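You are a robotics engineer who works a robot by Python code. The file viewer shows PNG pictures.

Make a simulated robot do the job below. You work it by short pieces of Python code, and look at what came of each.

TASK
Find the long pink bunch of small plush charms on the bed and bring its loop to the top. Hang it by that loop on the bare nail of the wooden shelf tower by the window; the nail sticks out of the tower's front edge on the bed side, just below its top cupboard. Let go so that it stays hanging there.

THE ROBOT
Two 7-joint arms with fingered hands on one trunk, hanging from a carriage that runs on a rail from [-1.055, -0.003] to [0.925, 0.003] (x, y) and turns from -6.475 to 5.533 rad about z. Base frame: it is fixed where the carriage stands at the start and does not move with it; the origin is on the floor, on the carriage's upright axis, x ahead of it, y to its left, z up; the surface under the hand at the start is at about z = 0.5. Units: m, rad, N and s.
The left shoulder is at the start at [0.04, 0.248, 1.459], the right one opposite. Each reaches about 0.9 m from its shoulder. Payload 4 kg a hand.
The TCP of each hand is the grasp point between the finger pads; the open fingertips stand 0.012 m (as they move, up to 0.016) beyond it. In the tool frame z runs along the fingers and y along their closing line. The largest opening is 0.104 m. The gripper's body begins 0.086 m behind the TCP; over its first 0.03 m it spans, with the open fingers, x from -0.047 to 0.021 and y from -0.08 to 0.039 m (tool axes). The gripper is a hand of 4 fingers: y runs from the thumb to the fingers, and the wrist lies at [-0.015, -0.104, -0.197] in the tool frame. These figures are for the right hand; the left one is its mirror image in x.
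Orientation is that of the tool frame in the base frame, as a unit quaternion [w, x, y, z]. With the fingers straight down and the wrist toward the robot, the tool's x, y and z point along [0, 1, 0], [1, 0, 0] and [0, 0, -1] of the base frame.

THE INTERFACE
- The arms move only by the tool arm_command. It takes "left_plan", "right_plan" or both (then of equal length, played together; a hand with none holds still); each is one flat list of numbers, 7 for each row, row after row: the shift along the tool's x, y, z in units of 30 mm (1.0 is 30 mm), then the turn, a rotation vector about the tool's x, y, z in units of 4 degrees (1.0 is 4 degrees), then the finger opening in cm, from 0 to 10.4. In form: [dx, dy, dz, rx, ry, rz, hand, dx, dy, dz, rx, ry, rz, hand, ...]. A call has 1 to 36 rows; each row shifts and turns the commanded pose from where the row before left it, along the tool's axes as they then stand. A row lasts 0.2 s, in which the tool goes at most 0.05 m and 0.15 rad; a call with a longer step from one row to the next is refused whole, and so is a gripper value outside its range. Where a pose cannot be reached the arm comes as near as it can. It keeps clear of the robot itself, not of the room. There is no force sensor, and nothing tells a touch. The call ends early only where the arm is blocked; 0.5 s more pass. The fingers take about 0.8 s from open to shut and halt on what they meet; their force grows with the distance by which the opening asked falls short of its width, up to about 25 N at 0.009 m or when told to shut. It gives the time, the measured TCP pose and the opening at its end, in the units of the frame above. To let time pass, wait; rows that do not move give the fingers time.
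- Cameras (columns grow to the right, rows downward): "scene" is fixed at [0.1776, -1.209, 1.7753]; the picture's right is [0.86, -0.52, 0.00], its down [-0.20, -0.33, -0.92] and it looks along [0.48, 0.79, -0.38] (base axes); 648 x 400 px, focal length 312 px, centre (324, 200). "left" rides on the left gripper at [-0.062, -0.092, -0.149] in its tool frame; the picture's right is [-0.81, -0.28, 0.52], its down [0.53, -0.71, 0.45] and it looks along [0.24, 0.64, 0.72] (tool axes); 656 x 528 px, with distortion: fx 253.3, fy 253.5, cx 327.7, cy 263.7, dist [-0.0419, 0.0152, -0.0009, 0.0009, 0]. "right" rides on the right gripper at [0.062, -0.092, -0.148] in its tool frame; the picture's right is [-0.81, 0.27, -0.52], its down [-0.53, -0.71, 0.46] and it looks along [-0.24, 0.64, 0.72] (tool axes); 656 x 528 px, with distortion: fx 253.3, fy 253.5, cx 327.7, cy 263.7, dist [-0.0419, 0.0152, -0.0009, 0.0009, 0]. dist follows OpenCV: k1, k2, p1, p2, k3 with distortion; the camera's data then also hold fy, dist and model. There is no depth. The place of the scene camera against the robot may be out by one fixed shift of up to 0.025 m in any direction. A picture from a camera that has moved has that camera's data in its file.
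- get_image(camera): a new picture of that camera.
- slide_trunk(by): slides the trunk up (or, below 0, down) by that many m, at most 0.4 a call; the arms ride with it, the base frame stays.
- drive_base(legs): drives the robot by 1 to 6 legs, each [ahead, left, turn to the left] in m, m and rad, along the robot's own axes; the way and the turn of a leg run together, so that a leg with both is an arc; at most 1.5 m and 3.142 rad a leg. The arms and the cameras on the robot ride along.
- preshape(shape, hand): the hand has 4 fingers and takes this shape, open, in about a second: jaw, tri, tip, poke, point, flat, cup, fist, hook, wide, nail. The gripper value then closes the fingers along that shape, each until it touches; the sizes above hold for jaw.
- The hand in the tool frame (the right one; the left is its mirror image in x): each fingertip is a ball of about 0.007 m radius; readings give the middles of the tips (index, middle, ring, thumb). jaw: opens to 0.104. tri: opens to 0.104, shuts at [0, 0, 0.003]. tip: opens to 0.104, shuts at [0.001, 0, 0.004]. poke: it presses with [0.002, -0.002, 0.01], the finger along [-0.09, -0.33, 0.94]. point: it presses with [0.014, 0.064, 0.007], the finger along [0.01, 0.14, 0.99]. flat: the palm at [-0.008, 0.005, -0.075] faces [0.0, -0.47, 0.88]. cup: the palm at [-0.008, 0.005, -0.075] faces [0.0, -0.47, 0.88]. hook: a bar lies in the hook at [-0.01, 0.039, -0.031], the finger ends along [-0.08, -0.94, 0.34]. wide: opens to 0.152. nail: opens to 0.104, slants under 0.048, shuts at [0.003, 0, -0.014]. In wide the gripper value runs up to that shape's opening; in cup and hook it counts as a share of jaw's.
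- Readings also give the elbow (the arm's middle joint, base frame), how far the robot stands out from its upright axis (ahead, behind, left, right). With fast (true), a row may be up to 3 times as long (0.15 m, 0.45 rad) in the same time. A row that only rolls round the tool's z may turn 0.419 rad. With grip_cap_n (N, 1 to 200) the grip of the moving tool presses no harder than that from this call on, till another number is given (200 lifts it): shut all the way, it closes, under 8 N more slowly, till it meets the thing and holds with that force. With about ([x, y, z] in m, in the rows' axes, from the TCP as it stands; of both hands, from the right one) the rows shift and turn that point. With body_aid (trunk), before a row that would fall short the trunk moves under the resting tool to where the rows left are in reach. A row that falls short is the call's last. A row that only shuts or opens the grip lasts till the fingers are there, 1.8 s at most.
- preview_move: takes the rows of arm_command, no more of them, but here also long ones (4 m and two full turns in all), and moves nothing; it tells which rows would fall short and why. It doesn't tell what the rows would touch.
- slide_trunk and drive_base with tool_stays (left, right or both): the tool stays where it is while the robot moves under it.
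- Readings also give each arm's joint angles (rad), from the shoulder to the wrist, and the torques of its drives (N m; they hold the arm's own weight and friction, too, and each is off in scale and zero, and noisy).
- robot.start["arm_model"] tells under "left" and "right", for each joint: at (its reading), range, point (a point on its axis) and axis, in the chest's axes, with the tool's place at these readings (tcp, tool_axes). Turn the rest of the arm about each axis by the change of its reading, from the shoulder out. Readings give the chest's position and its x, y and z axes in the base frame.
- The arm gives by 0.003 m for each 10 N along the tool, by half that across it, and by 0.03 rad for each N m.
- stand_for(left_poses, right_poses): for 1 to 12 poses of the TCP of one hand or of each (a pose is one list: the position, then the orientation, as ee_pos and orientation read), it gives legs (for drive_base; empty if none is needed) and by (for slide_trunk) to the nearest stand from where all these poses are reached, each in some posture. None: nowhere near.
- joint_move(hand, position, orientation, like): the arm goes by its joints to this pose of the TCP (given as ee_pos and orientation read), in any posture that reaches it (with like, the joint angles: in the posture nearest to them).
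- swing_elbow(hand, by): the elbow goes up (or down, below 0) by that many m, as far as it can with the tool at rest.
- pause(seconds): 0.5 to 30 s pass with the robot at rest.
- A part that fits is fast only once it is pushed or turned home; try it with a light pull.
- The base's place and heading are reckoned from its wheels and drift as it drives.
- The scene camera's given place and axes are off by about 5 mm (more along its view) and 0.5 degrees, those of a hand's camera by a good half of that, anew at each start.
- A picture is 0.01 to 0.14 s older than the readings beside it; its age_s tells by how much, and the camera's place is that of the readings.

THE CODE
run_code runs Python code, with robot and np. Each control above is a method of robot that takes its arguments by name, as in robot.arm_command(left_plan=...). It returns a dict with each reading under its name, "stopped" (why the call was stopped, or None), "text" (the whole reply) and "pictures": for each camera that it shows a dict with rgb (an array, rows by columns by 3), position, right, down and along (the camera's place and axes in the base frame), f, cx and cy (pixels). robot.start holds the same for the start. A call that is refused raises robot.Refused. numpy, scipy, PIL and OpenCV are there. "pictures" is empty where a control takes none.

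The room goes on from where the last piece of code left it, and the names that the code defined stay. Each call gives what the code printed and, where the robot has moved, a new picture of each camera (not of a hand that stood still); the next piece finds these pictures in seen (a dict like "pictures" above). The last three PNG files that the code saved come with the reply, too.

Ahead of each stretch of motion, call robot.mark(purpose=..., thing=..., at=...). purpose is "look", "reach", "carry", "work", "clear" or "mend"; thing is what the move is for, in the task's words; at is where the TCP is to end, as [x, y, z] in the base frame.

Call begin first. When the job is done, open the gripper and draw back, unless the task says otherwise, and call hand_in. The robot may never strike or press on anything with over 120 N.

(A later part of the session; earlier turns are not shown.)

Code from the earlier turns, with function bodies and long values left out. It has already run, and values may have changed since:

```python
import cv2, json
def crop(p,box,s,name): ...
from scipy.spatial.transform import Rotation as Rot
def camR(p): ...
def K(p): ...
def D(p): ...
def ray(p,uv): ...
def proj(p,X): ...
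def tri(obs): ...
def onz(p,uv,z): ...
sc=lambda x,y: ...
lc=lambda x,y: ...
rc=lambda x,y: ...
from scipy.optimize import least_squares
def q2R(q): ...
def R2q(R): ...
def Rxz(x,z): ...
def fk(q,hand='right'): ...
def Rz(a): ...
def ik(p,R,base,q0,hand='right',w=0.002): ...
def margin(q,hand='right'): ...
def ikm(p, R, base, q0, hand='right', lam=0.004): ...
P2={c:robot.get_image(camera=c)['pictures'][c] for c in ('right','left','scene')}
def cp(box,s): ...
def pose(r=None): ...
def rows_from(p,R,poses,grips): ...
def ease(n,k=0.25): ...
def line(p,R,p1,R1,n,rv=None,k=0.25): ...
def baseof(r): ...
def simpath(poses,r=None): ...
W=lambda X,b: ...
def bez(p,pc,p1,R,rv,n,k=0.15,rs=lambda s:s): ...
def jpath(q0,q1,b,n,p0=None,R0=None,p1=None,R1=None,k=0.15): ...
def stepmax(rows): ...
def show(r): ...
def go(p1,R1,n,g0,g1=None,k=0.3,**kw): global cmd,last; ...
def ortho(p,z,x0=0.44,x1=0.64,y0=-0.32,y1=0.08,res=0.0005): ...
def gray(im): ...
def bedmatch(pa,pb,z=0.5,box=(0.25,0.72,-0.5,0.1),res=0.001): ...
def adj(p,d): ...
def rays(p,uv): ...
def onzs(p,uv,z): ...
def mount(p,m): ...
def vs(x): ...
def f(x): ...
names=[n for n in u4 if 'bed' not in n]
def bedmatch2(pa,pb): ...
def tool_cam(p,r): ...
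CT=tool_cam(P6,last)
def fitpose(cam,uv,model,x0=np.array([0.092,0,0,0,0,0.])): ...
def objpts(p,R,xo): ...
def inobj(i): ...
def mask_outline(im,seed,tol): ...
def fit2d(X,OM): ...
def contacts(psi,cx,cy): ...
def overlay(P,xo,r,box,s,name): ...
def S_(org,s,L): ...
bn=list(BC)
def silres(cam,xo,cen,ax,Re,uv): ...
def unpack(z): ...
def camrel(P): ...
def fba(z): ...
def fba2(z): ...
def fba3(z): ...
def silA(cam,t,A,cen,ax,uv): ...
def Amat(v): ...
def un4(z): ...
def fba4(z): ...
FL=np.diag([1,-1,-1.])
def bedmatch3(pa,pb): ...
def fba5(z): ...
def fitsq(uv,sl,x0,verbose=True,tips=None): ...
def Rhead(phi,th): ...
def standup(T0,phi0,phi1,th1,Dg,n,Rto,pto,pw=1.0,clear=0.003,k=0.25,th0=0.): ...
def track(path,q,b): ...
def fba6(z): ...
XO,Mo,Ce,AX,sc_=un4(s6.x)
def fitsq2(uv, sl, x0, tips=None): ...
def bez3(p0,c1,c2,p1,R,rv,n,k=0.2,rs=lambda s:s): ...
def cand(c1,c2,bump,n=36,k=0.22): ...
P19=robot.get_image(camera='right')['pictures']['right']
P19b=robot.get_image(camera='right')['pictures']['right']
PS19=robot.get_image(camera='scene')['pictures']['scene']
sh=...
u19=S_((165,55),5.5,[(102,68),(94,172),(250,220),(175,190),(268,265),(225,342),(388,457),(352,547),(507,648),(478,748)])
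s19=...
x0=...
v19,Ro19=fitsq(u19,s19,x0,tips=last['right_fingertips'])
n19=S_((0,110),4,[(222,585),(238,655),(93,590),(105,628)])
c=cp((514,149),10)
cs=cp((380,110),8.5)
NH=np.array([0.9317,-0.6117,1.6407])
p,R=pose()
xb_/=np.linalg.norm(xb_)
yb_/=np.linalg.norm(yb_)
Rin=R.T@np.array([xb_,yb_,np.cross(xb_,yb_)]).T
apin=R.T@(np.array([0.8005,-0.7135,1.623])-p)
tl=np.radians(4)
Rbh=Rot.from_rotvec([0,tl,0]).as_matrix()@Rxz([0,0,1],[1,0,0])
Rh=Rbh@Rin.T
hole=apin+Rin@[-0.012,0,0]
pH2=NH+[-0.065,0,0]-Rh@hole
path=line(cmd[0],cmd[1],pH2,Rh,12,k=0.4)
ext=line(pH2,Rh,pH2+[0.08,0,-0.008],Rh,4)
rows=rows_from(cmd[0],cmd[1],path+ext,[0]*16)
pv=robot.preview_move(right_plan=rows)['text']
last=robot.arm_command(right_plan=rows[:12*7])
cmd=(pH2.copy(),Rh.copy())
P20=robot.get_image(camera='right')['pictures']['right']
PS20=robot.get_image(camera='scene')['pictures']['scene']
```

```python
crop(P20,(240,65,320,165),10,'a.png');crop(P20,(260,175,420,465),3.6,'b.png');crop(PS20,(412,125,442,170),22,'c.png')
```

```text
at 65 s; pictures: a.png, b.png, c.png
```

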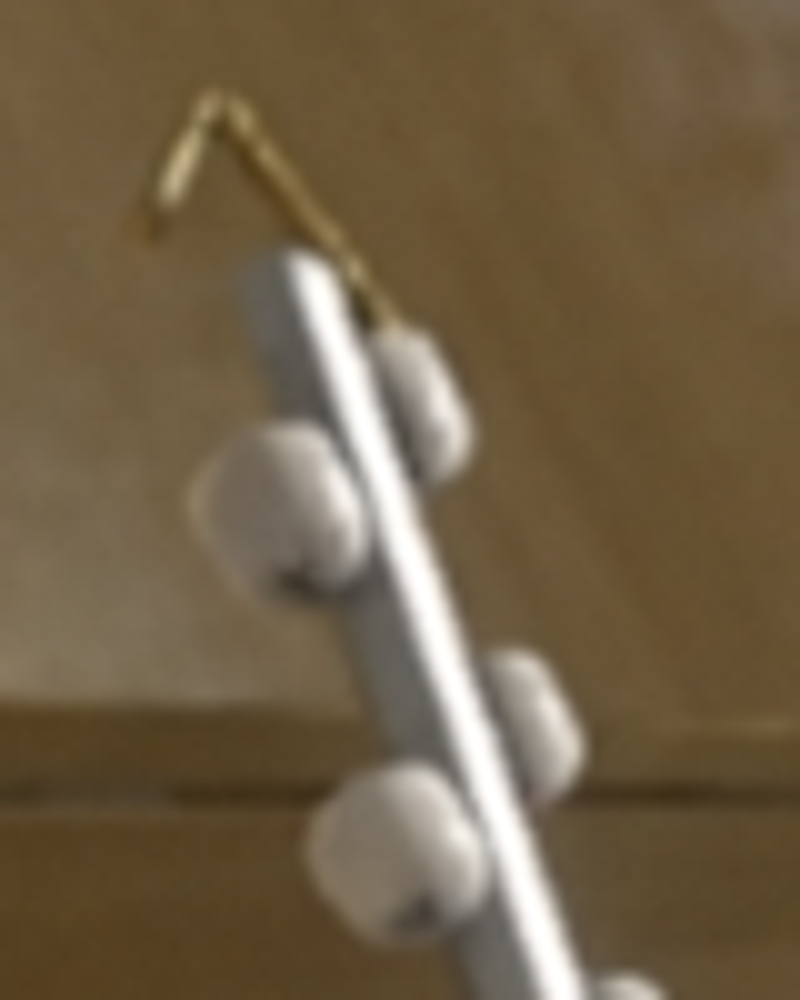

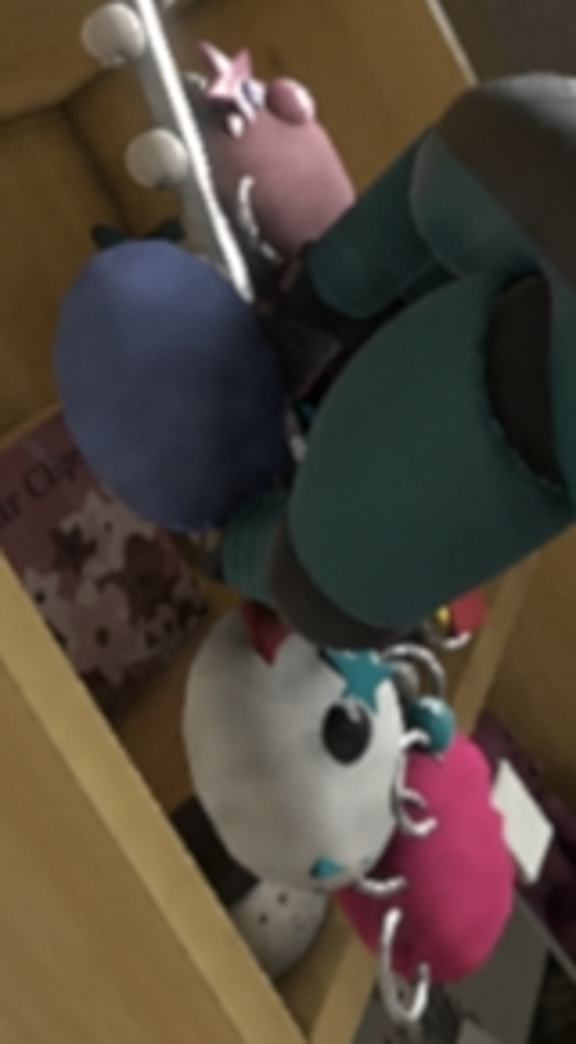

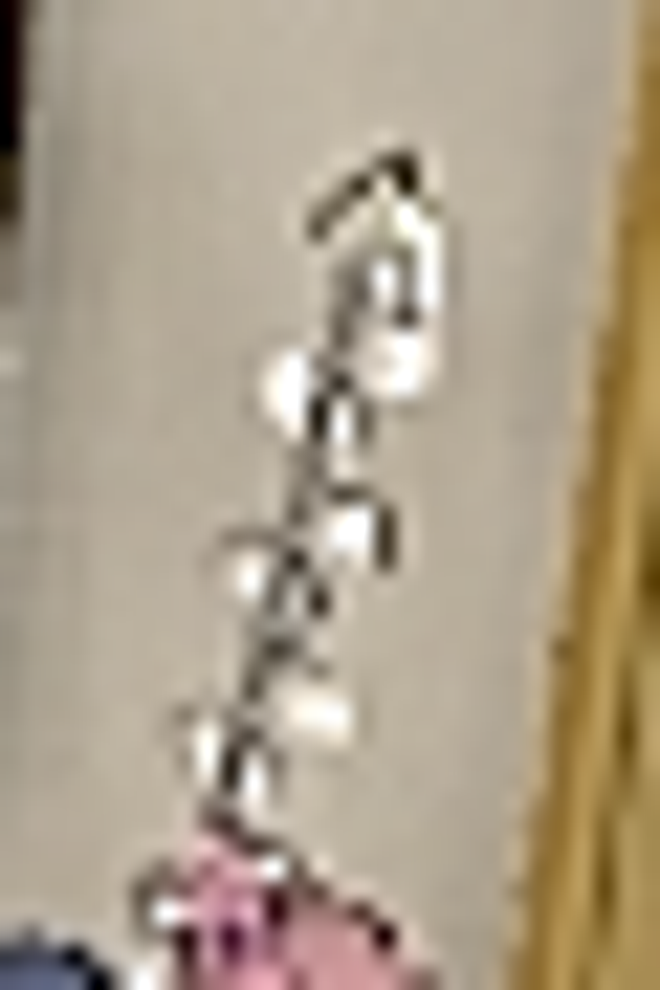

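```python
n20=S_((110,45),5,[(259,496),(207,580),(147,437),(105,487)])
c=cp((514,149),10);n2=np.array([c(570,445),c(488,328),c(683,285),c(630,195)])
n19=S_((20,235),14,[(503,300),(548,540),(55,315),(95,468)])
TW={}
for j,n in enumerate(['head','base','door front corner','door back corner']):
    X,e=tri([(P19b,n19[j]),(P2['right'],n2[j]),(P20,n20[j])]);TW[n]=X;print(n,X,e,'scene',proj(PS20,X),'| 19-20',tri([(P19b,n19[j]),(P20,n20[j])]))
a20=cp((240,65),10);b20=cp((110,45),5)
u20=np.array([a20(218,95),a20(148,232),a20(400,340),a20(295,275),a20(395,405),a20(280,510),a20(505,727),a20(395,852),b20(955,630),b20(907,696)])
s20={'pink':S_((260,175),3.6,[(320,125),(355,195)]),
'blue':S_((260,175),3.6,[(55,370),(65,300),(100,252),(150,240),(200,260),(255,315),(75,440),(120,500),(180,532)]),
'white':S_((260,175),3.6,[(183,720),(195,655),(230,610),(200,800),(250,865),(315,893)]),
'mag':S_((260,175),3.6,[(490,770),(515,870),(500,940),(460,978),(400,965),(350,920)])}
x0=np.r_[0.15,0.12,-0.03,(Rot.from_rotvec([0,0,0.7])*Rot.from_rotvec([0.3,0.1,0])*Rot.from_rotvec([np.pi-0.01,0,0])).as_rotvec()]
v20,Ro20=fitsq(u20,s20,x0,tips=last['right_fingertips'])
p,R=pose();print('apex',p+R@v20[:3],'axes',R@Ro20)
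cs=cp((412,125),22)
us20={0:(402,160),1:(312,235),2:(428,295),4:(398,350),5:(298,388),6:(355,532),7:(255,572),8:(310,708),9:(210,752)}
for j,us in us20.items(): print(names[j],tri([(P20,u20[j]),(PS20,cs(*us))]),p+R@(v20[:3]+Rot.from_rotvec(v20[3:6]).as_matrix()@(np.array([1,v20[6],v20[7]])*Mo[j])))
# average of several scene pictures round the nail
acc=np.mean([robot.get_image(camera='scene')['pictures']['scene']['rgb'].astype(float) for i in range(4)],0)
print(gray(acc.astype(np.uint8))[113:130,441:457])
```

```text
head [ 0.93   -0.6109  1.6407] [array([-1.4,  0.9]), array([1.2, 0.6]), array([0. , 1.2])] scene [442.3554 121.5336] | 19-20 (array([ 0.9294, -0.6114,  1.6409]), [array([-1.2, -0. ]), array([0.7, 0.6])])
base [ 0.9547 -0.6087  1.6405] [array([-1.3,  0.1]), array([1.3, 1.1]), array([-1.4,  1.7])] scene [447.5338 120.8441] | 19-20 (array([ 0.9481, -0.6069,  1.6379]), [array([-0.7,  0. ]), array([0.5, 0.3])])
door front corner [ 0.9386 -0.6045  1.6569] [array([-1.8,  0.7]), array([0.9, 0.5]), array([0.4, 1.2])] scene [443.3938 115.1771] | 19-20 (array([ 0.938 , -0.6048,  1.6569]), [array([-1.7, -0. ]), array([1. , 0.7])])
door back corner [ 0.9557 -0.6028  1.6584] [array([-3.1,  0.7]), array([1.6, 1. ]), array([0.2, 2.3])] scene [447.015  114.1899] | 19-20 (array([ 0.9516, -0.6021,  1.6567]), [array([-2.7,  0.1]), array([1.6, 1.2])])
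rms 2.37 apex [ 0.1377  0.1316 -0.0457] rot [ 2.1048 16.9545 36.647 ] scale [ 1.167  -1.2543  0.    ]
[ 0.1  0.   0.6  0.7  0.1  0.  -0.4  0.5 -0.1  0.   1.1  0.  -0.2 -1.1 -0.9  0.5 -0.7 -2.4 -0.8 -0.4]
tips [[-189.0, -21.0, -0.0], [-195.0, 0.0, -1.0], [-201.0, 19.0, -9.0], [-198.0, -24.0, -4.0]]
apex [ 0.8485 -0.6702  1.6497] axes [[-0.0631 -0.082   0.9946]
 [-0.2103 -0.9731 -0.0936]
 [ 0.9756 -0.2151  0.0442]]
apex (array([ 0.8366, -0.6478,  1.63  ]), [array([3.5, 5.9]), array([-0.6, -1.4])]) [ 0.8485 -0.6702  1.6497]
legXminus (array([ 0.8385, -0.6343,  1.6187]), [array([3.8, 5.9]), array([-0.6, -1.4])]) [ 0.8503 -0.6541  1.6356]
legXplus (array([ 0.8369, -0.6551,  1.6141]), [array([2.3, 3.5]), array([-0.3, -1. ])]) [ 0.8491 -0.679   1.6301]
pearl1+ (array([ 0.8373, -0.6509,  1.6077]), [array([3.1, 4.8]), array([-0.4, -1.3])]) [ 0.8493 -0.6731  1.6235]
pearl1- (array([ 0.8398, -0.6345,  1.5998]), [array([3.4, 4.8]), array([-0.4, -1.3])]) [ 0.8509 -0.6539  1.6134]
pearl2+ (array([ 0.8395, -0.6469,  1.5841]), [array([2.7, 3.6]), array([-0.2, -1.1])]) [ 0.8509 -0.6676  1.5962]
pearl2- (array([ 0.8418, -0.6302,  1.5757]), [array([3.2, 4.1]), array([-0.2, -1.2])]) [ 0.8541 -0.6475  1.586 ]
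pearl3+ (array([ 0.842 , -0.642 ,  1.5599]), [array([2. , 2.4]), array([-0.1, -0.8])]) [ 0.8532 -0.6615  1.5688]
pearl3- (array([ 0.8434, -0.6258,  1.5514]), [array([3.2, 3.6]), array([-0.1, -1.2])]) [ 0.8552 -0.6419  1.5588]
[[175 169 184 176 178 167 170 167 172 171 170 168 169 167 163 160]
 [177 185 107  85  48 115 181 168 173 170 168 168 166 165 163 157]
 [178 170 119 134 132 137 185 173 174 170 169 166 166 164 162 157]
 [183 173 117 127 126 122 142 148 161 175 172 173 173 169 167 161]
 [173 175 118 133 123 117 120 115 114 113 139 128 129 152 147 151]
 [180 146 117 157 153 155 155 154 128 137 128 126 123 160 137 126]
 [181 130 116 159 154 157 158 156 148 142 137 139 142 134 142 139]
 [180 133 120 164 117  80 102 122 137 151 137 144 141 184 141 140]
 [182 122 123 166 112 132 138 133 113 129 136 138 140 192 141 149]
 [150 124 132 156  89 255 103 130 134 144 138 139 134 173 144 147]
 [169 123 144 146  93 122 149  65 167 161 142 153 150 176 139 142]
 [165 121 152 164 113 125  56  41 159 154 154 162 165 151 148 150]
 [145 123 157 160 118 168  52  75 183 160 160 160 174 152 144 144]
 [134 124 165 137 157  55  46  80 180 161 161 158 193 146 152 151]
 [136 126 167 115 163 169  82 123 172 167 169 165 200 143 152 146]
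 [120 124 170  96 158 155 139 148 168 166 167 162 195 142 152 147]
 [122 132 171  75 160 149 147 162 170 170 170 165 194 140 150 149]]
at 65 s; pictures: none, as the robot has not moved
```

```python
NH=TW['head'].copy()
p,R=pose()
xb_=np.array([-0.075,-0.20,0.977]);xb_/=np.linalg.norm(xb_);yb_=np.array([-0.08,-0.973,-0.215]);yb_-=xb_*(xb_@yb_);yb_/=np.linalg.norm(yb_)
Rin=R.T@np.array([xb_,yb_,np.cross(xb_,yb_)]).T;apin=R.T@(np.array([0.832,-0.649,1.631])+xb_*0.022-p)
b=baseof(last)
for lean,tl_ in [(0,4),(3,3),(6,2)]:
    Rbh=Rot.from_rotvec([np.radians(lean),np.radians(tl_),0]).as_matrix()@Rxz([0,0,1],[1,0,0])
    Rh=Rbh@Rin.T;hole=apin+Rin@[-0.012,0,0];pH3=NH+[-0.065,0,0]-Rh@hole
    path=line(cmd[0],cmd[1],pH3,Rh,8,k=0.4)+line(pH3,Rh,pH3+[0.085,0,-0.008],Rh,4)
    print(lean,tl_,pH3,robot.preview_move(right_plan=rows_from(cmd[0],cmd[1],path,[0]*12))['text'])
    print(ik(path[-1][0],Rh,b,np.array(last['right_joint angles'])),ikm(path[-1][0],Rh,b,np.array(last['right_joint angles'])))
```

```text
0 4 [ 0.8664 -0.6048  1.4568] every row is in reach
right fingertips at the last pose, as now bent (base frame): [[0.954, -0.604, 1.456], [0.952, -0.626, 1.45], [0.944, -0.643, 1.445], [0.949, -0.6, 1.447]]
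(array([ 1.7735,  1.2784, -1.002 ,  1.5417, -2.672 ,  1.0678, -1.5795]), np.float64(1.3183451100142824e-05)) (array([ 2.2356,  1.3154, -1.5713,  1.5414, -2.6003,  1.0096, -1.4583]), np.float64(6.794770159618057e-05))
3 3 [ 0.8696 -0.5952  1.4574] every row is in reach
right fingertips at the last pose, as now bent (base frame): [[0.957, -0.595, 1.456], [0.956, -0.616, 1.45], [0.947, -0.633, 1.443], [0.953, -0.59, 1.448]]
(array([ 1.7746,  1.2578, -0.9986,  1.547 , -2.6784,  1.1062, -1.5235]), np.float64(1.1164179770859394e-05)) (array([ 2.2445,  1.2975, -1.5828,  1.5467, -2.5961,  1.0431, -1.3945]), np.float64(6.521778394189695e-05))
6 2 [ 0.8729 -0.5856  1.4586] every row is in reach
right fingertips at the last pose, as now bent (base frame): [[0.961, -0.586, 1.458], [0.959, -0.607, 1.45], [0.951, -0.623, 1.442], [0.956, -0.581, 1.449]]
(array([ 1.777 ,  1.2355, -0.9949,  1.5495, -2.6833,  1.1439, -1.47  ]), np.float64(9.739581476059622e-06)) (array([ 2.2539,  1.278 , -1.5939,  1.5492, -2.589 ,  1.0754, -1.3327]), np.float64(6.23612349028623e-05))
at 65 s; pictures: scene
```

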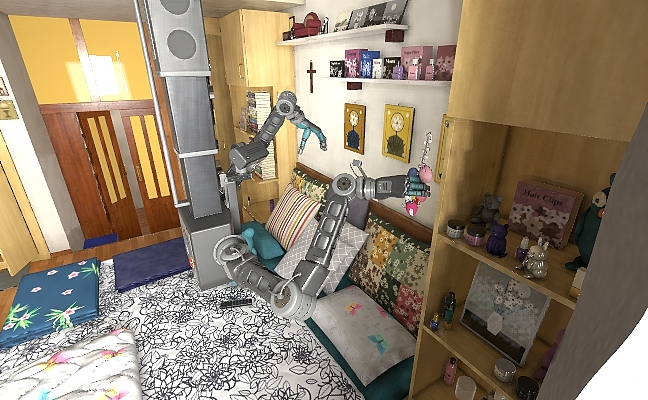

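```python
Rbh=Rot.from_rotvec([np.radians(2),np.radians(4),0]).as_matrix()@Rxz([0,0,1],[1,0,0])
Rh=Rbh@Rin.T;pH3=NH+[-0.068,0,0]-Rh@hole
robot.mark(purpose="carry",thing="pink bunch of plush charms",at=[float(v) for v in pH3])
go(pH3,Rh,8,0.0,k=0.4,grip_cap_n=6)
P21=robot.get_image(camera='right')['pictures']['right'];r21=last;PS21=robot.get_image(camera='scene')['pictures']['scene']
crop(P21,(130,20,330,240),4.5,'a.png');crop(PS21,(395,100,475,220),8.5,'b.png')
```

```text
stopped None p [0.8624, -0.598, 1.458] q [0.209, 0.794, 0.202, 0.534] w 0.0149
j [1.789, 1.459, -0.922, 1.768, -2.534, 1.201, -1.587] el [0.4447, -0.5686, 1.1888] chest [0.3471, 0.0002, 1.1599] [0.3452, 0.002, 0.003]
tips [[0.005, 0.0055, 0.0026], [-0.0109, 0.0157, 0.0039], [-0.0266, 0.0266, 0.0006], [0.0001, -0.0106, 0.0017]]
at 67 s; pictures: scene, right, a.png, b.png
```

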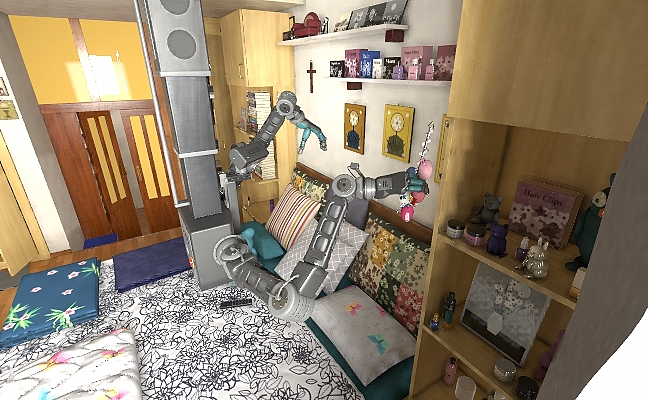

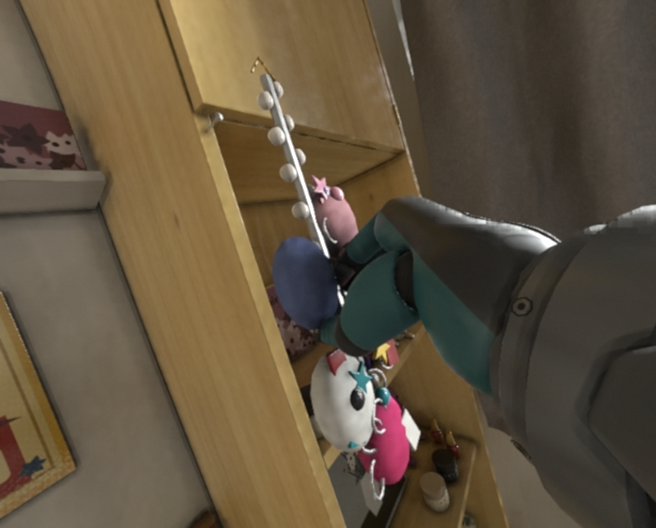

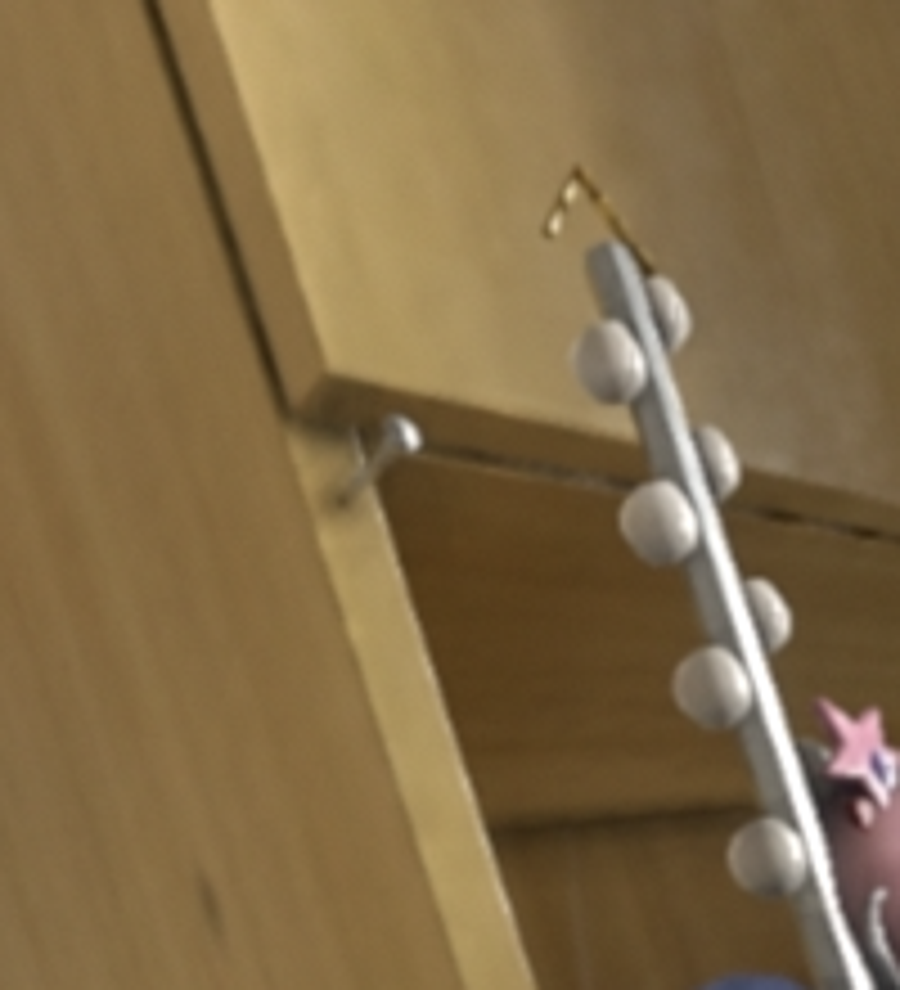

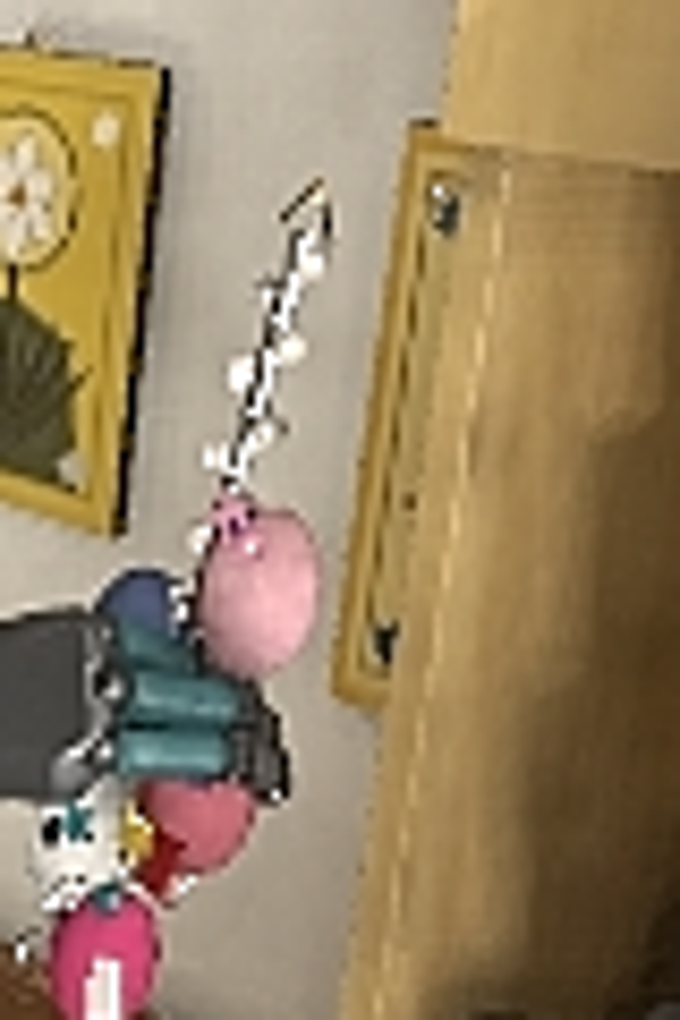

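```python
def avg(cam,n=4):
    L=[robot.get_image(camera=cam)['pictures'][cam] for i in range(n)];q=dict(L[0]);q['rgb']=np.mean([l['rgb'].astype(float) for l in L],0).round().astype(np.uint8);return q
P21=avg('right');PS21=avg('scene')
crop(P21,(185,45,305,155),8,'a.png');crop(P21,(255,140,425,500),2.8,'b.png');crop(PS21,(414,115,456,163),20,'c.png')
```

```text
at 67 s; pictures: a.png, b.png, c.png
```

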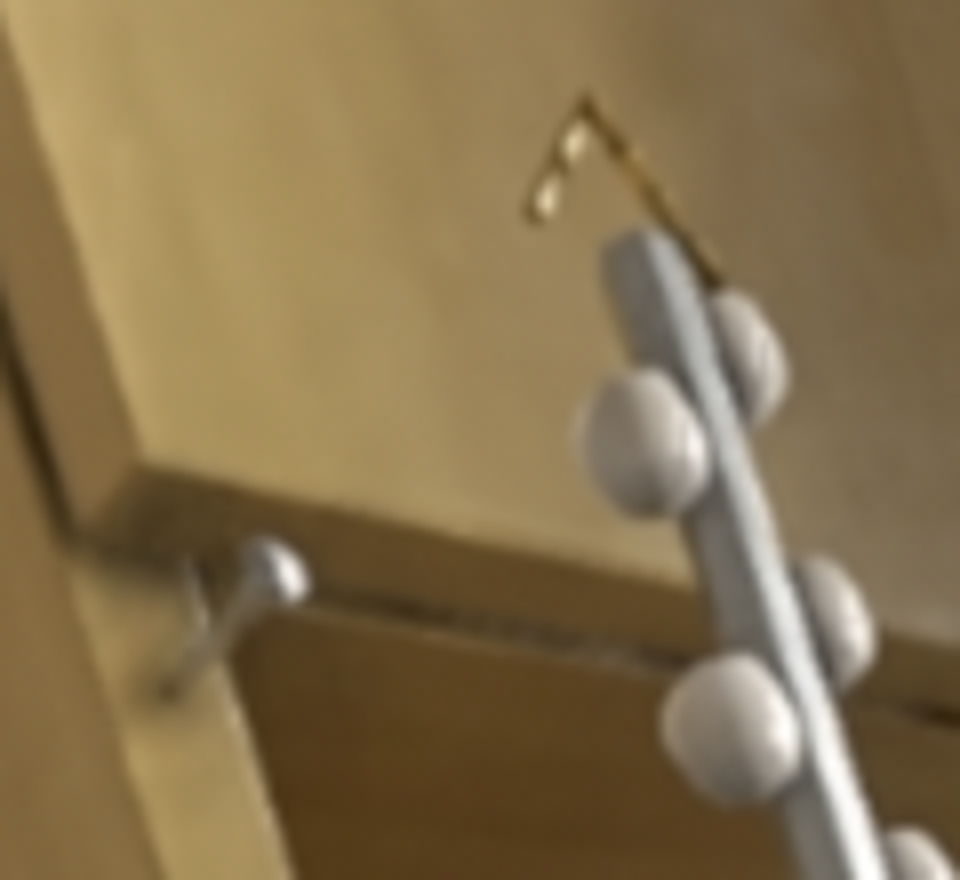

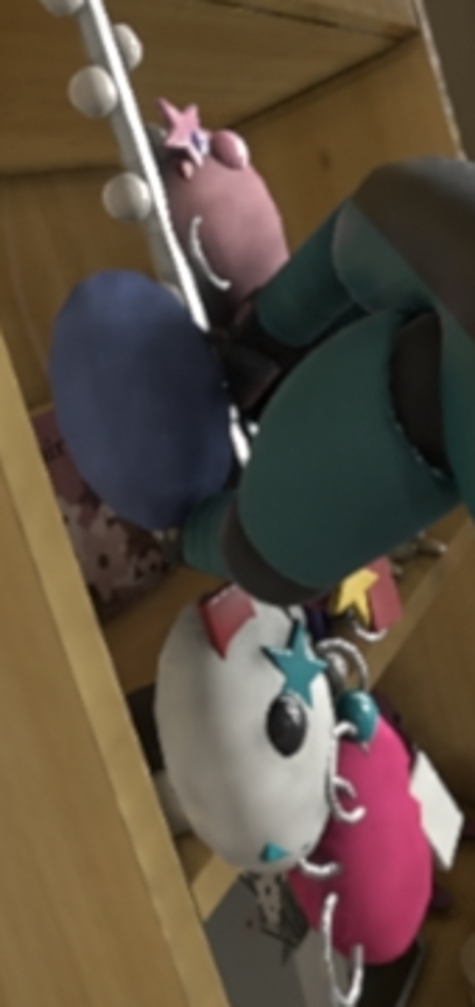

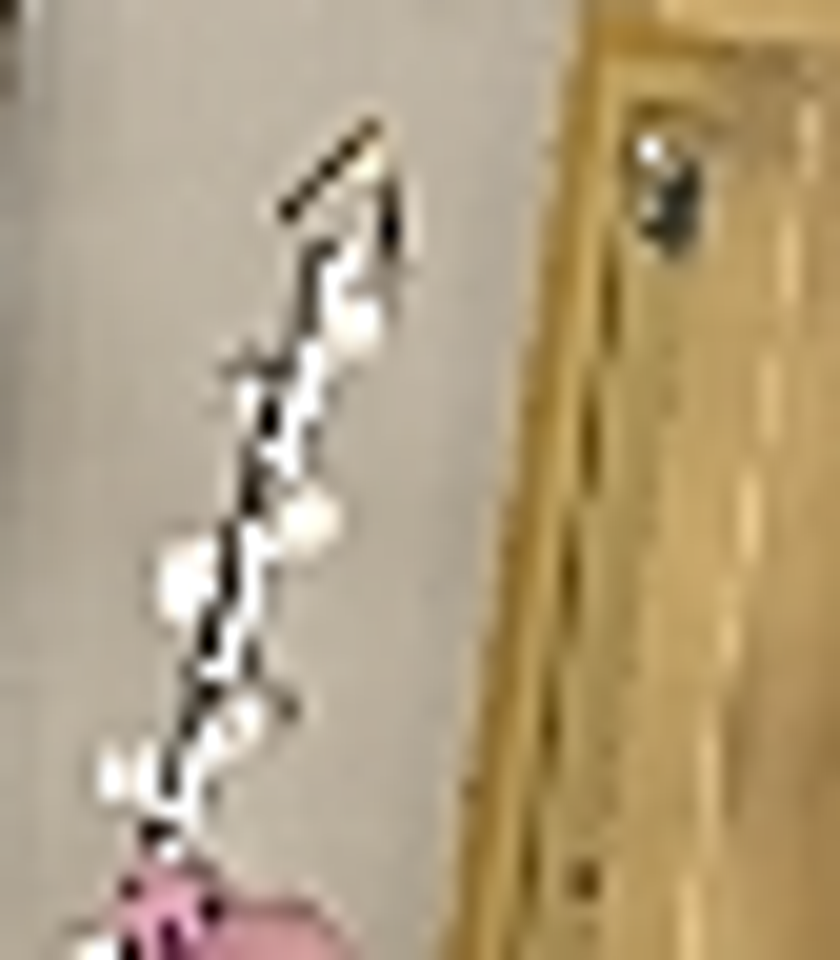

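```python
a21=cp((185,45),8);b21=cp((130,20),4.5)
u21={0:a21(585,100),1:a21(533,220),4:a21(722,358),5:a21(640,443),6:a21(810,625),7:a21(733,728),8:b21(755,620),9:b21(712,686)}
s21={'pink':S_((255,140),2.8,[(262,180),(280,225),(290,255)]),
'blue':S_((255,140),2.8,[(50,370),(60,310),(85,277),(120,271),(160,285),(200,330),(65,440),(105,500),(155,528)]),
'white':S_((255,140),2.8,[(156,700),(168,635),(200,598),(170,780),(205,835),(255,868),(295,860)]),
'mag':S_((255,140),2.8,[(390,730),(432,870),(420,925),(385,962),(340,950),(300,900)])}
cs=cp((414,115),20)
us21={0:cs(378,125),1:cs(283,217),2:cs(398,280),4:cs(355,325),5:cs(250,390),6:cs(310,520),7:cs(190,585),8:cs(250,722),9:cs(125,778)}
n21=np.array([a21(274,572),a21(172,688),a21(137,463),a21(72,535)])
# subpixel edges: refine a rough line in a picture
from scipy.ndimage import map_coordinates
def edge_pts(P,X0,X1,n=14,half=5,blur=0.6):
    g=cv2.GaussianBlur(P['rgb'].astype(np.float32).mean(2),(0,0),blur);out=[]
    for s in np.linspace(0,1,n):
        X=np.array(X0)*(1-s)+np.array(X1)*s;u=proj(P,X);d=proj(P,X+(np.array(X1)-X0)*0.01)-u;d/=np.linalg.norm(d);nn=np.array([-d[1],d[0]])
        tt=np.arange(-half,half+.01,0.1);pr=np.mean([map_coordinates(g,[(u[1]+tt*nn[1]+k*d[1]),(u[0]+tt*nn[0]+k*d[0])],order=3,mode='nearest') for k in (-2,-1,0,1,2)],0)
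        gr=np.abs(np.gradient(pr));out.append(u+tt[gr.argmax()]*nn)
    return np.array(out)
PSo=dict(PS21);PSo['cx']+=3.0;PSo['cy']+=0.5
DC=TW['door front corner']
eL=edge_pts(PSo,DC+[0,0,0.012],DC+[0,0,0.10],half=2.5);eB=edge_pts(PSo,DC+[0,-0.06,0],DC+[0,-0.25,0],half=3)
def linefit(u):
    c_=u.mean(0);d=np.linalg.svd(u-c_)[2][0];nn=np.array([-d[1],d[0]]);return nn,nn@c_,np.std((u-c_)@nn)
l1,l2=linefit(eL),linefit(eB);dcs=np.linalg.solve([l1[0],l2[0]],[l1[1],l2[1]]);print('door corner in scene',dcs,l1[2],l2[2])
TV=[(P2['right'],n2),(P19b,n19),(P20,n20),(P21,n21)]
def solve(TV,bun,x0b,sig_scale=(0.05,0.05,0.1),verbose=True):
    # bun: list of (index into TV, right points, silhouettes, scene points), all with one pose in the hand
    nV=len(TV)
    def un(z): return z[:12].reshape(4,3),z[12:18],z[18:24],z[24:33],z[33:].reshape(nV,6)
    def cams(z):
        T_,mt,sd_,vb,dv=un(z);return [adj(mount(P,mt),dv[i]) for i,(P,_) in enumerate(TV)],adj(PS21,sd_)
    def ff(z):
        T_,mt,sd_,vb,dv=un(z);C_,SC=cams(z);res=[]
        for i,(P,n_) in enumerate(TV):
            ok=~np.isnan(n_[:,0]);res.append(((proj(C_[i],T_)-n_)/np.array([.3,1.,.4,.8])[:,None])[ok].ravel())
        res.append((proj(SC,T_[2])-dcs)/0.25);res.append((proj(SC,T_[0])-[445.8,122.2])/0.4)
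        A=Rot.from_rotvec(vb[3:6]).as_matrix()@np.diag(vb[6:9])
        for i,ur,sl,us in bun:
            jj=list(ur);w=np.array([1.0 if j in(2,4,6,8) else 0.4 for j in jj])[:,None]
            res.append(((proj(CT,vb[:3]+Mo[jj]@A.T)-np.array([ur[j] for j in jj]))/w).ravel())
            for b_,u_ in sl.items(): j=bn.index(b_);res.append(silA(CT,vb[:3],A,Ce[j],AX[j],u_)/1.5)
            t,Rt=camrel(C_[i]);jj=list(us)
            if jj: res.append(((proj(SC,t+(vb[:3]+Mo[jj]@A.T)@Rt.T)-np.array([us[j] for j in jj]))/0.5).ravel())
        res+=[mt/np.r_[[.002]*3,[.005]*3],sd_/np.r_[[.012]*3,[.008]*3],(dv/np.r_[[.0007]*3,[.002]*3]).ravel(),(vb[6:9]-1)/sig_scale]
        return np.concatenate(res)
    z0=np.r_[np.array([TW[k] for k in TW]).ravel(),np.zeros(12),x0b[:6],1,1,1,np.zeros(6*nV)]
    s=least_squares(ff,z0,loss='soft_l1',x_scale='jac',max_nfev=60);z=s.x;cov=np.linalg.inv(s.jac.T@s.jac)
    def rel(z):
        T_,mt,sd_,vb,dv=un(z);t,Rt=camrel(cams(z)[0][-1]);return t+Rt@vb[:3]-T_[0]
    J=np.array([(rel(z+1e-6*e)-rel(z))/1e-6 for e in np.eye(len(z))]).T
    T_,mt,sd_,vb,dv=un(z);C_,SC=cams(z);t,Rt=camrel(C_[-1]);Rb=Rt@Rot.from_rotvec(vb[3:6]).as_matrix()@FL
    print('rms',np.sqrt(np.mean(s.fun**2)).round(2),'nail',T_[0],T_[1],'door',T_[2],T_[3]);print('mount',mt,'scene',sd_)
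    print('apex - head',rel(z)*1000,'+-',np.sqrt(np.diag(J@cov@J.T))*1000,'scales',vb[6:9],'+-',np.sqrt(np.diag(cov))[30:33]);print('bunch axes',Rb.T)
    if verbose: print(np.round(s.fun,1))
    return dict(rel=rel(z),Rb=Rb,vb=vb,T=T_,C=C_,SC=SC,t=t,Rt=Rt)
F21=solve(TV,[(3,u21,s21,us21)],np.r_[0.14,0.12,-0.05,(Rot.from_rotvec([0,0,0.66])*Rot.from_rotvec([0.15,0.25,0])*Rot.from_rotvec([np.pi-0.01,0,0])).as_rotvec()])
print('tips',(np.array(last['right_fingertips'])-F21['vb'][:3])@Rot.from_rotvec(F21['vb'][3:6]).as_matrix()@FL*1000)
```

```text
door corner in scene [445.8724 115.8472] 0.40657058890107783 0.08635144474467636
rms 0.59 nail [ 0.9301 -0.6113  1.6404] [ 0.9537 -0.6089  1.6397] door [ 0.9384 -0.6046  1.6565] [ 0.9553 -0.6032  1.6576]
mount [ 0.0012  0.0006 -0.0006 -0.0021 -0.0013  0.0009] scene [-0.001   0.0099  0.0039  0.0004  0.0043 -0.001 ]
apex - head [-61.5077  -5.0335  10.9611] +- [1.0492 0.9123 0.9463] scales [0.9993 0.9896 1.0935] +- [0.0122 0.0214 0.0973]
bunch axes [[ 0.1193 -0.1026  0.9876]
 [-0.0388 -0.9943 -0.0987]
 [ 0.9921 -0.0265 -0.1226]]
[ 0.5 -0.2  0.1  1.  -1.  -0.5  0.3  0.9  0.5  0.1  0.5 -0.9 -0.4  0.2 -0.9 -0.3 -0.3 -0.2 -1.   0.4  0.3 -0.1  0.7  1.6 -0.   0.  -0.6 -0.3  0.7
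 -0.4 -0.9  0.1  1.4  0.6 -1.1  0.4  0.1  0.4 -0.  -0.2  0.3  0.3 -0.5  2.3  0.5 -0.2  0.1 -1.3  0.4 -1.2  0.6 -0.3  0.4 -0.   0.9 -0.1 -0.   0.5
  0.   0.6  0.5 -0.2 -0.6 -0.9  0.5 -0.  -1.4  0.6 -0.3 -0.6 -0.5 -0.5  0.4  0.3  0.4  0.2  0.3 -0.4 -0.7 -0.4  0.9 -0.5 -1.4  0.4 -0.9  0.7  0.
 -0.7 -0.2 -0.   0.4 -0.9 -0.7  1.5  0.2  0.6  0.3 -0.3 -0.4 -0.3  0.2 -0.1  0.8  0.3  0.   0.5 -0.1  0.1  0.   0.1 -0.1 -0.1  0.1 -0.2  0.1  0.2
 -0.1 -0.3  0.   0.4  0.1 -0.4  0.1  0.5  0.2 -0.3 -0.2  0.   0.2 -0.3 -0.1 -0.  -0.2  0.9]
tips [[-187.2627    2.8948   21.8599]
 [-192.8369   20.8946   19.9958]
 [-196.8398   38.8149   13.7484]
 [-200.9512   -6.5033   18.9736]]
at 67 s; pictures: none, as the robot has not moved
```

```python
def aim(F,relgoal,dR=np.eye(3)):
    # new commanded pose that puts the apex at relgoal from the nail head, after turning by dR
    arm=F['Rt']@F['vb'][:3]
    return cmd[0]+np.array(relgoal)-F['rel']+arm-dR@arm, dR@cmd[1]
dR=Rot.from_rotvec([np.radians(-5),0,0]).as_matrix()
pn,Rn=aim(F21,[-0.033,0,0.012],dR);print(pn,dR@F21['Rb'][:,0])
robot.mark(purpose="carry",thing="pink bunch of plush charms",at=[float(v) for v in pn])
go(pn,Rn,6,0.0,k=0.45)
P22=avg('right');PS22=avg('scene');r22=last
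crop(P22,(205,45,305,155),9,'a.png');crop(P22,(255,140,425,500),2.8,'b.png');crop(PS22,(418,113,460,161),20,'c.png')
print(cv2.phaseCorrelate(gray(P21['rgb'])[170:230,275:325].astype(np.float32),gray(P22['rgb'])[170:230,275:325].astype(np.float32)))
```

```text
[ 0.8919 -0.6103  1.4573] [ 0.1193 -0.0161  0.9928]
stopped None p [0.8904, -0.6102, 1.4579] q [0.243, 0.784, 0.225, 0.525] w 0.0146
j [1.787, 1.421, -0.969, 1.691, -2.601, 1.093, -1.632] el [0.4561, -0.5642, 1.1899] chest [0.347, 0.0003, 1.1599] [0.3452, 0.002, 0.003]
tips [[0.006, 0.0055, 0.0035], [-0.0109, 0.0157, 0.0039], [-0.027, 0.0265, 0.0004], [0.0001, -0.0106, 0.0017]]
((0.5353040239665141, -0.3364513441293475), 0.9163340226809183)
at 69 s; pictures: scene, right, a.png, b.png, c.png
```

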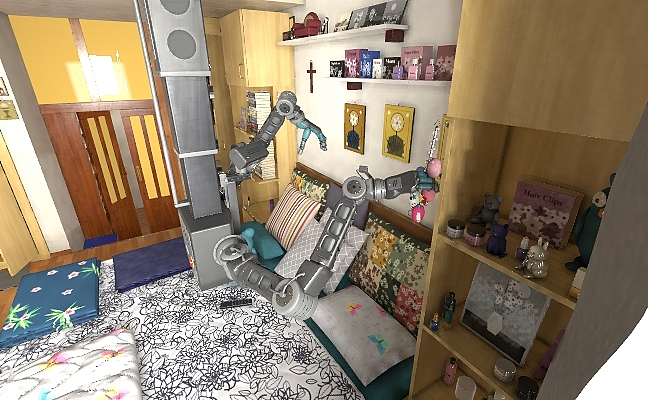

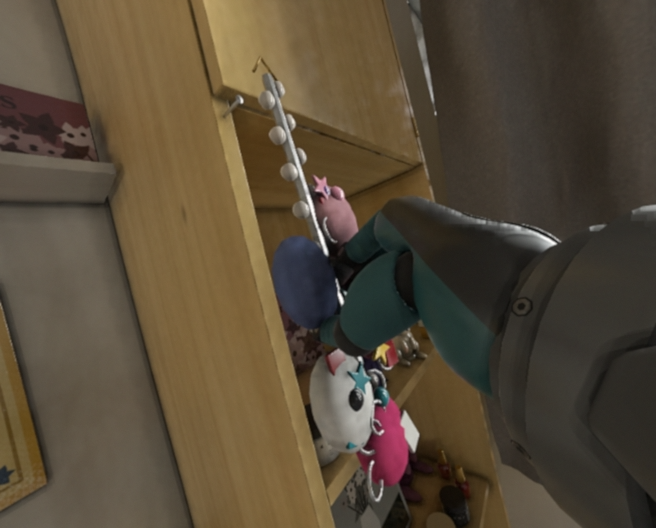

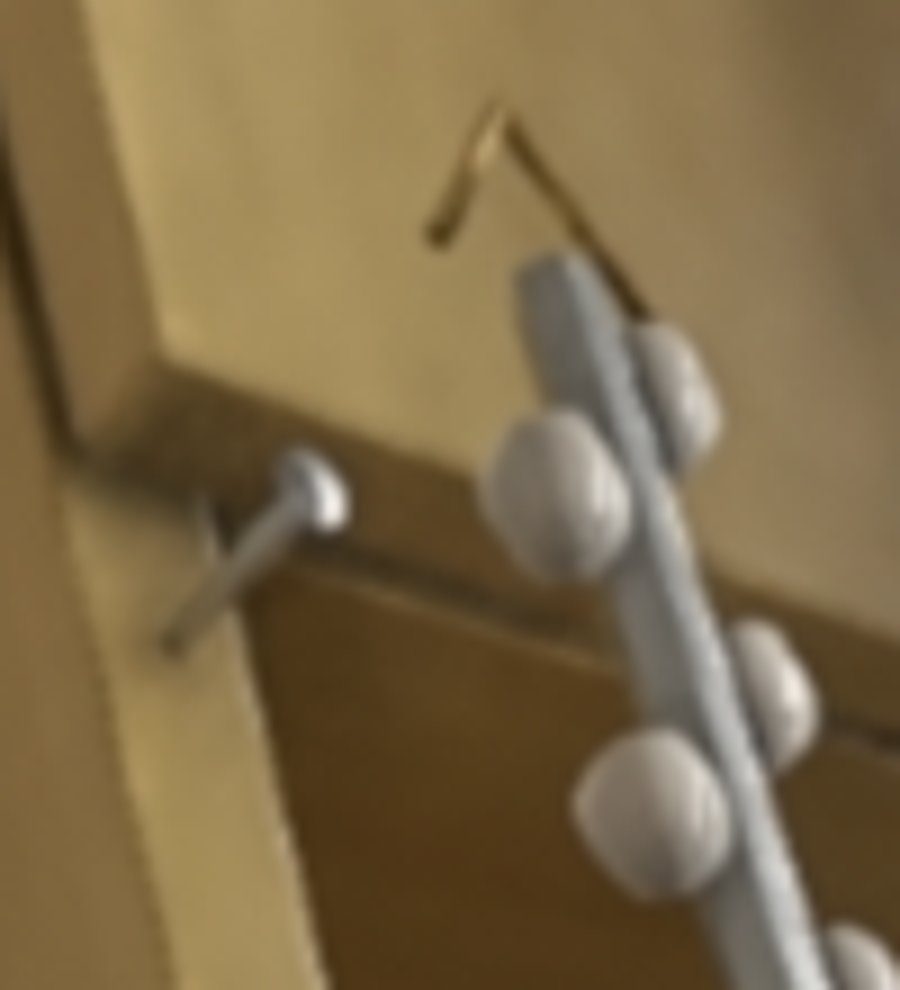

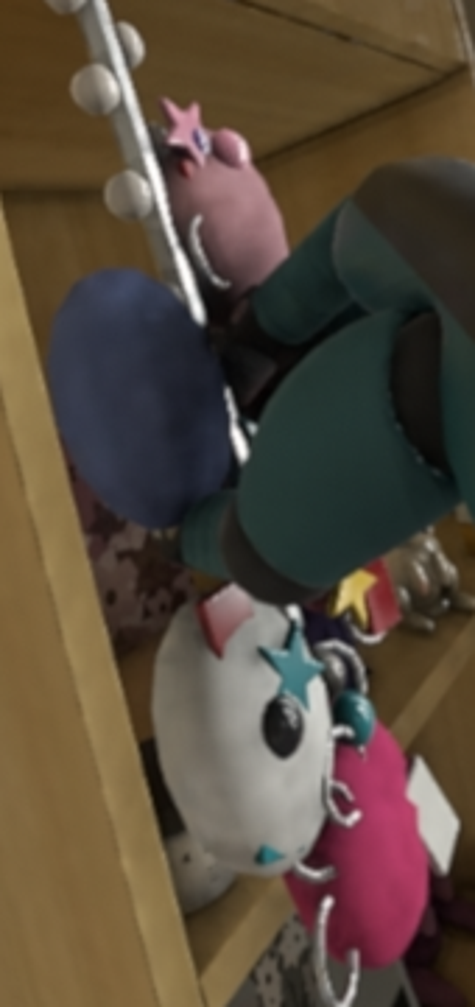

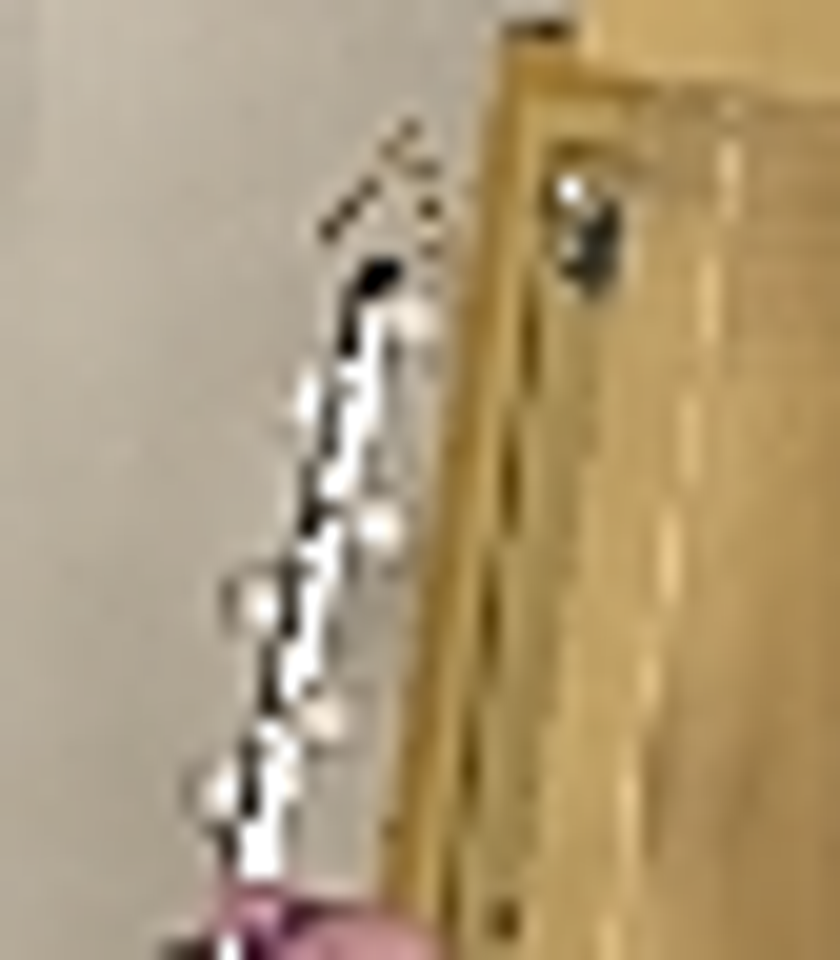

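```python
a22=cp((205,45),9);b22=cp((255,140),2.8)
u22={0:a22(499,108),1:a22(436,245),4:a22(643,398),5:a22(556,496),6:a22(741,697),7:a22(653,815),8:b22(120,46),9:b22(95,89)}
s22={'pink':S_((255,140),2.8,[(263,178),(282,224),(291,254)]),
'blue':S_((255,140),2.8,[(50,368),(60,308),(86,275),(120,269),(161,283),(200,328),(65,438),(104,498),(154,527)]),
'white':S_((255,140),2.8,[(153,700),(166,635),(198,598),(167,780),(201,836),(251,871),(292,863)]),
'mag':S_((255,140),2.8,[(387,733),(429,873),(417,928),(382,965),(337,953),(297,903)])}
cs=cp((418,113),20)
us22={0:cs(415,127),1:cs(325,235),2:cs(437,268),4:cs(408,325),5:cs(303,408),6:cs(368,528),7:cs(258,605),8:cs(318,722),9:cs(220,793)}
n22=np.array([a22(311,492),a22(172,648),a22(163,355),a22(72,452)])
TV=TV[:4]+[(P22,n22)]
F22=solve(TV,[(4,u22,s22,us22)],F21['vb'],sig_scale=(0.02,0.03,0.1))
print('rigid x');F22r=solve(TV,[(4,u22,s22,us22)],F21['vb'],sig_scale=(0.002,0.03,0.1),verbose=False)
print('rigid, no scene points');F22n=solve(TV,[(4,u22,s22,{})],F21['vb'],sig_scale=(0.002,0.03,0.1),verbose=False)
for F in (F21,F22,F22r,F22n): print(np.linalg.norm(F['vb'][:3]-CT['position']),F['vb'][:3])
print('ray',(F22['T'][0]-F22['C'][-1]['position'])/np.linalg.norm(F22['T'][0]-F22['C'][-1]['position']))
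print('tool axes',cmd[1].T)
```

```text
rms 0.54 nail [ 0.9307 -0.6115  1.6407] [ 0.9553 -0.6095  1.6401] door [ 0.9389 -0.6047  1.6568] [ 0.9558 -0.6035  1.6579]
mount [ 0.0011  0.0007 -0.0007 -0.0011 -0.0008  0.0002] scene [-0.0025  0.0063  0.0025  0.0029  0.0036  0.0003]
apex - head [-34.0645  -1.1455  12.435 ] +- [0.8176 0.7185 0.8073] scales [1.0049 0.9826 1.0658] +- [0.0098 0.019  0.0959]
bunch axes [[ 0.1161 -0.0245  0.9929]
 [-0.064  -0.9978 -0.0172]
 [ 0.9911 -0.0616 -0.1175]]
[ 0.5 -0.3  0.2  0.8 -1.  -0.3  0.3  1.1  0.4  0.2  0.8 -0.9 -0.5  0.1 -0.7 -0.5 -0.4 -0.1 -0.9  0.7  0.3 -0.2  1.   1.5 -0.   0.2 -0.6  0.1  0.8
 -0.4 -0.6  0.1  0.3 -0.1 -0.2 -1.  -0.2  0.2 -0.5 -0.1  1.1  0.4 -1.   0.2 -0.7  0.5  0.1 -0.3  0.8  0.2 -1.1  1.7  0.7 -0.2  0.6 -1.6  1.4 -0.5
  0.8 -0.2  0.3  0.   0.8 -0.1  0.   0.4  0.1  1.   0.8 -0.2 -0.6 -0.9  0.5 -0.2 -1.5  0.5 -0.2 -0.3 -0.1 -0.6  0.4  0.2  0.1 -0.1  0.2 -0.4 -0.2
  0.   0.6  0.1 -0.2 -0.  -0.6  0.9 -0.5 -0.5 -0.6 -0.1 -0.2 -0.4  0.  -0.2  0.4  0.5  0.3 -0.3 -0.2 -0.2  0.  -0.2  0.5  0.2  0.4  0.4  0.   0.1
 -0.   0.1 -0.1 -0.1  0.  -0.2  0.   0.2 -0.1 -0.3 -0.   0.5  0.1 -0.5  0.2  0.6  0.2 -0.2 -0.2 -0.   0.1 -0.1 -0.1 -0.1  0.   0.1 -0.1 -0.3  0.1
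  0.2 -0.6  0.7]
rigid x
rms 0.54 nail [ 0.9304 -0.6113  1.6402] [ 0.9548 -0.6093  1.6396] door [ 0.9385 -0.6045  1.6562] [ 0.9554 -0.6033  1.6573]
mount [ 0.0011  0.0007 -0.0003 -0.0013 -0.0012  0.0004] scene [-0.0018  0.0075  0.0017  0.0029  0.0036  0.0001]
apex - head [-34.0614  -1.0285  12.2241] +- [0.813  0.6777 0.6793] scales [1.0002 0.9793 1.0629] +- [0.002  0.0181 0.0942]
bunch axes [[ 0.116  -0.0246  0.993 ]
 [-0.0622 -0.9979 -0.0175]
 [ 0.9912 -0.0598 -0.1173]]
rigid, no scene points
rms 0.55 nail [ 0.9309 -0.6115  1.6406] [ 0.9555 -0.6095  1.6399] door [ 0.9392 -0.6047  1.6566] [ 0.956  -0.6035  1.6577]
mount [ 0.0008  0.0005 -0.0005 -0.002  -0.0003 -0.0004] scene [-0.003   0.004   0.0009  0.0011  0.0003  0.0016]
apex - head [-34.5596  -0.5723  11.8708] +- [1.9984 1.6358 1.7347] scales [1.0001 0.9737 1.0614] +- [0.002  0.0195 0.0946]
bunch axes [[ 0.1175 -0.0253  0.9928]
 [-0.0693 -0.9974 -0.0173]
 [ 0.9906 -0.0669 -0.119 ]]
0.24627229762661199 [ 0.1406  0.1213 -0.0587]
0.24800793535782212 [ 0.1401  0.1235 -0.059 ]
0.24688822476188715 [ 0.1398  0.1225 -0.0594]
0.24680096415525857 [ 0.1398  0.1225 -0.0595]
ray [ 0.6433 -0.5122  0.569 ]
tool axes [[ 0.3473  0.6125  0.7101]
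 [ 0.1025 -0.7775  0.6205]
 [ 0.9321 -0.1427 -0.3328]]
at 69 s; pictures: none, as the robot has not moved
```

```python
F=F22r;holerel=F['rel']-0.012*F['Rb'][:,0];print(holerel)
pn=cmd[0]+np.array([-0.008,0,0])-holerel
robot.mark(purpose="carry",thing="loop of the bunch, onto the nail",at=[float(v) for v in pn])
go(pn,cmd[1],5,0.0,k=0.45)
P23=avg('right');PS23=avg('scene');r23=last
crop(P23,(220,45,300,125),12,'a.png');crop(PS23,(422,113,464,161),20,'c.png')
C=dict(F['C'][-1]);d=np.array([-0.008,0,0])-holerel
print('expected head',proj(C,F['T'][0]-d),'in crop',(proj(C,F['T'][0]-d)+.5-[220,45])*12,'hole',(proj(CT,F['vb'][:3]+Rot.from_rotvec(F['vb'][3:6]).apply([-0.012,0,0]))+.5-[220,45])*12)
```

```text
[-0.0355 -0.0007  0.0003]
stopped None p [0.9187, -0.6099, 1.4579] q [0.243, 0.784, 0.225, 0.525] w 0.0146
j [1.854, 1.36, -1.066, 1.614, -2.634, 1.061, -1.611] el [0.4722, -0.557, 1.201] chest [0.3473, 0.0003, 1.1578] [0.3452, 0.002, 0.003]
tips [[0.006, 0.0055, 0.0035], [-0.0109, 0.0157, 0.0039], [-0.027, 0.0265, 0.0004], [0.0001, -0.0106, 0.0017]]
expected head [258.1383  77.5894] in crop [463.6595 397.0723] hole [535.3815 312.9322]
at 70 s; pictures: scene, right, a.png, c.png
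```

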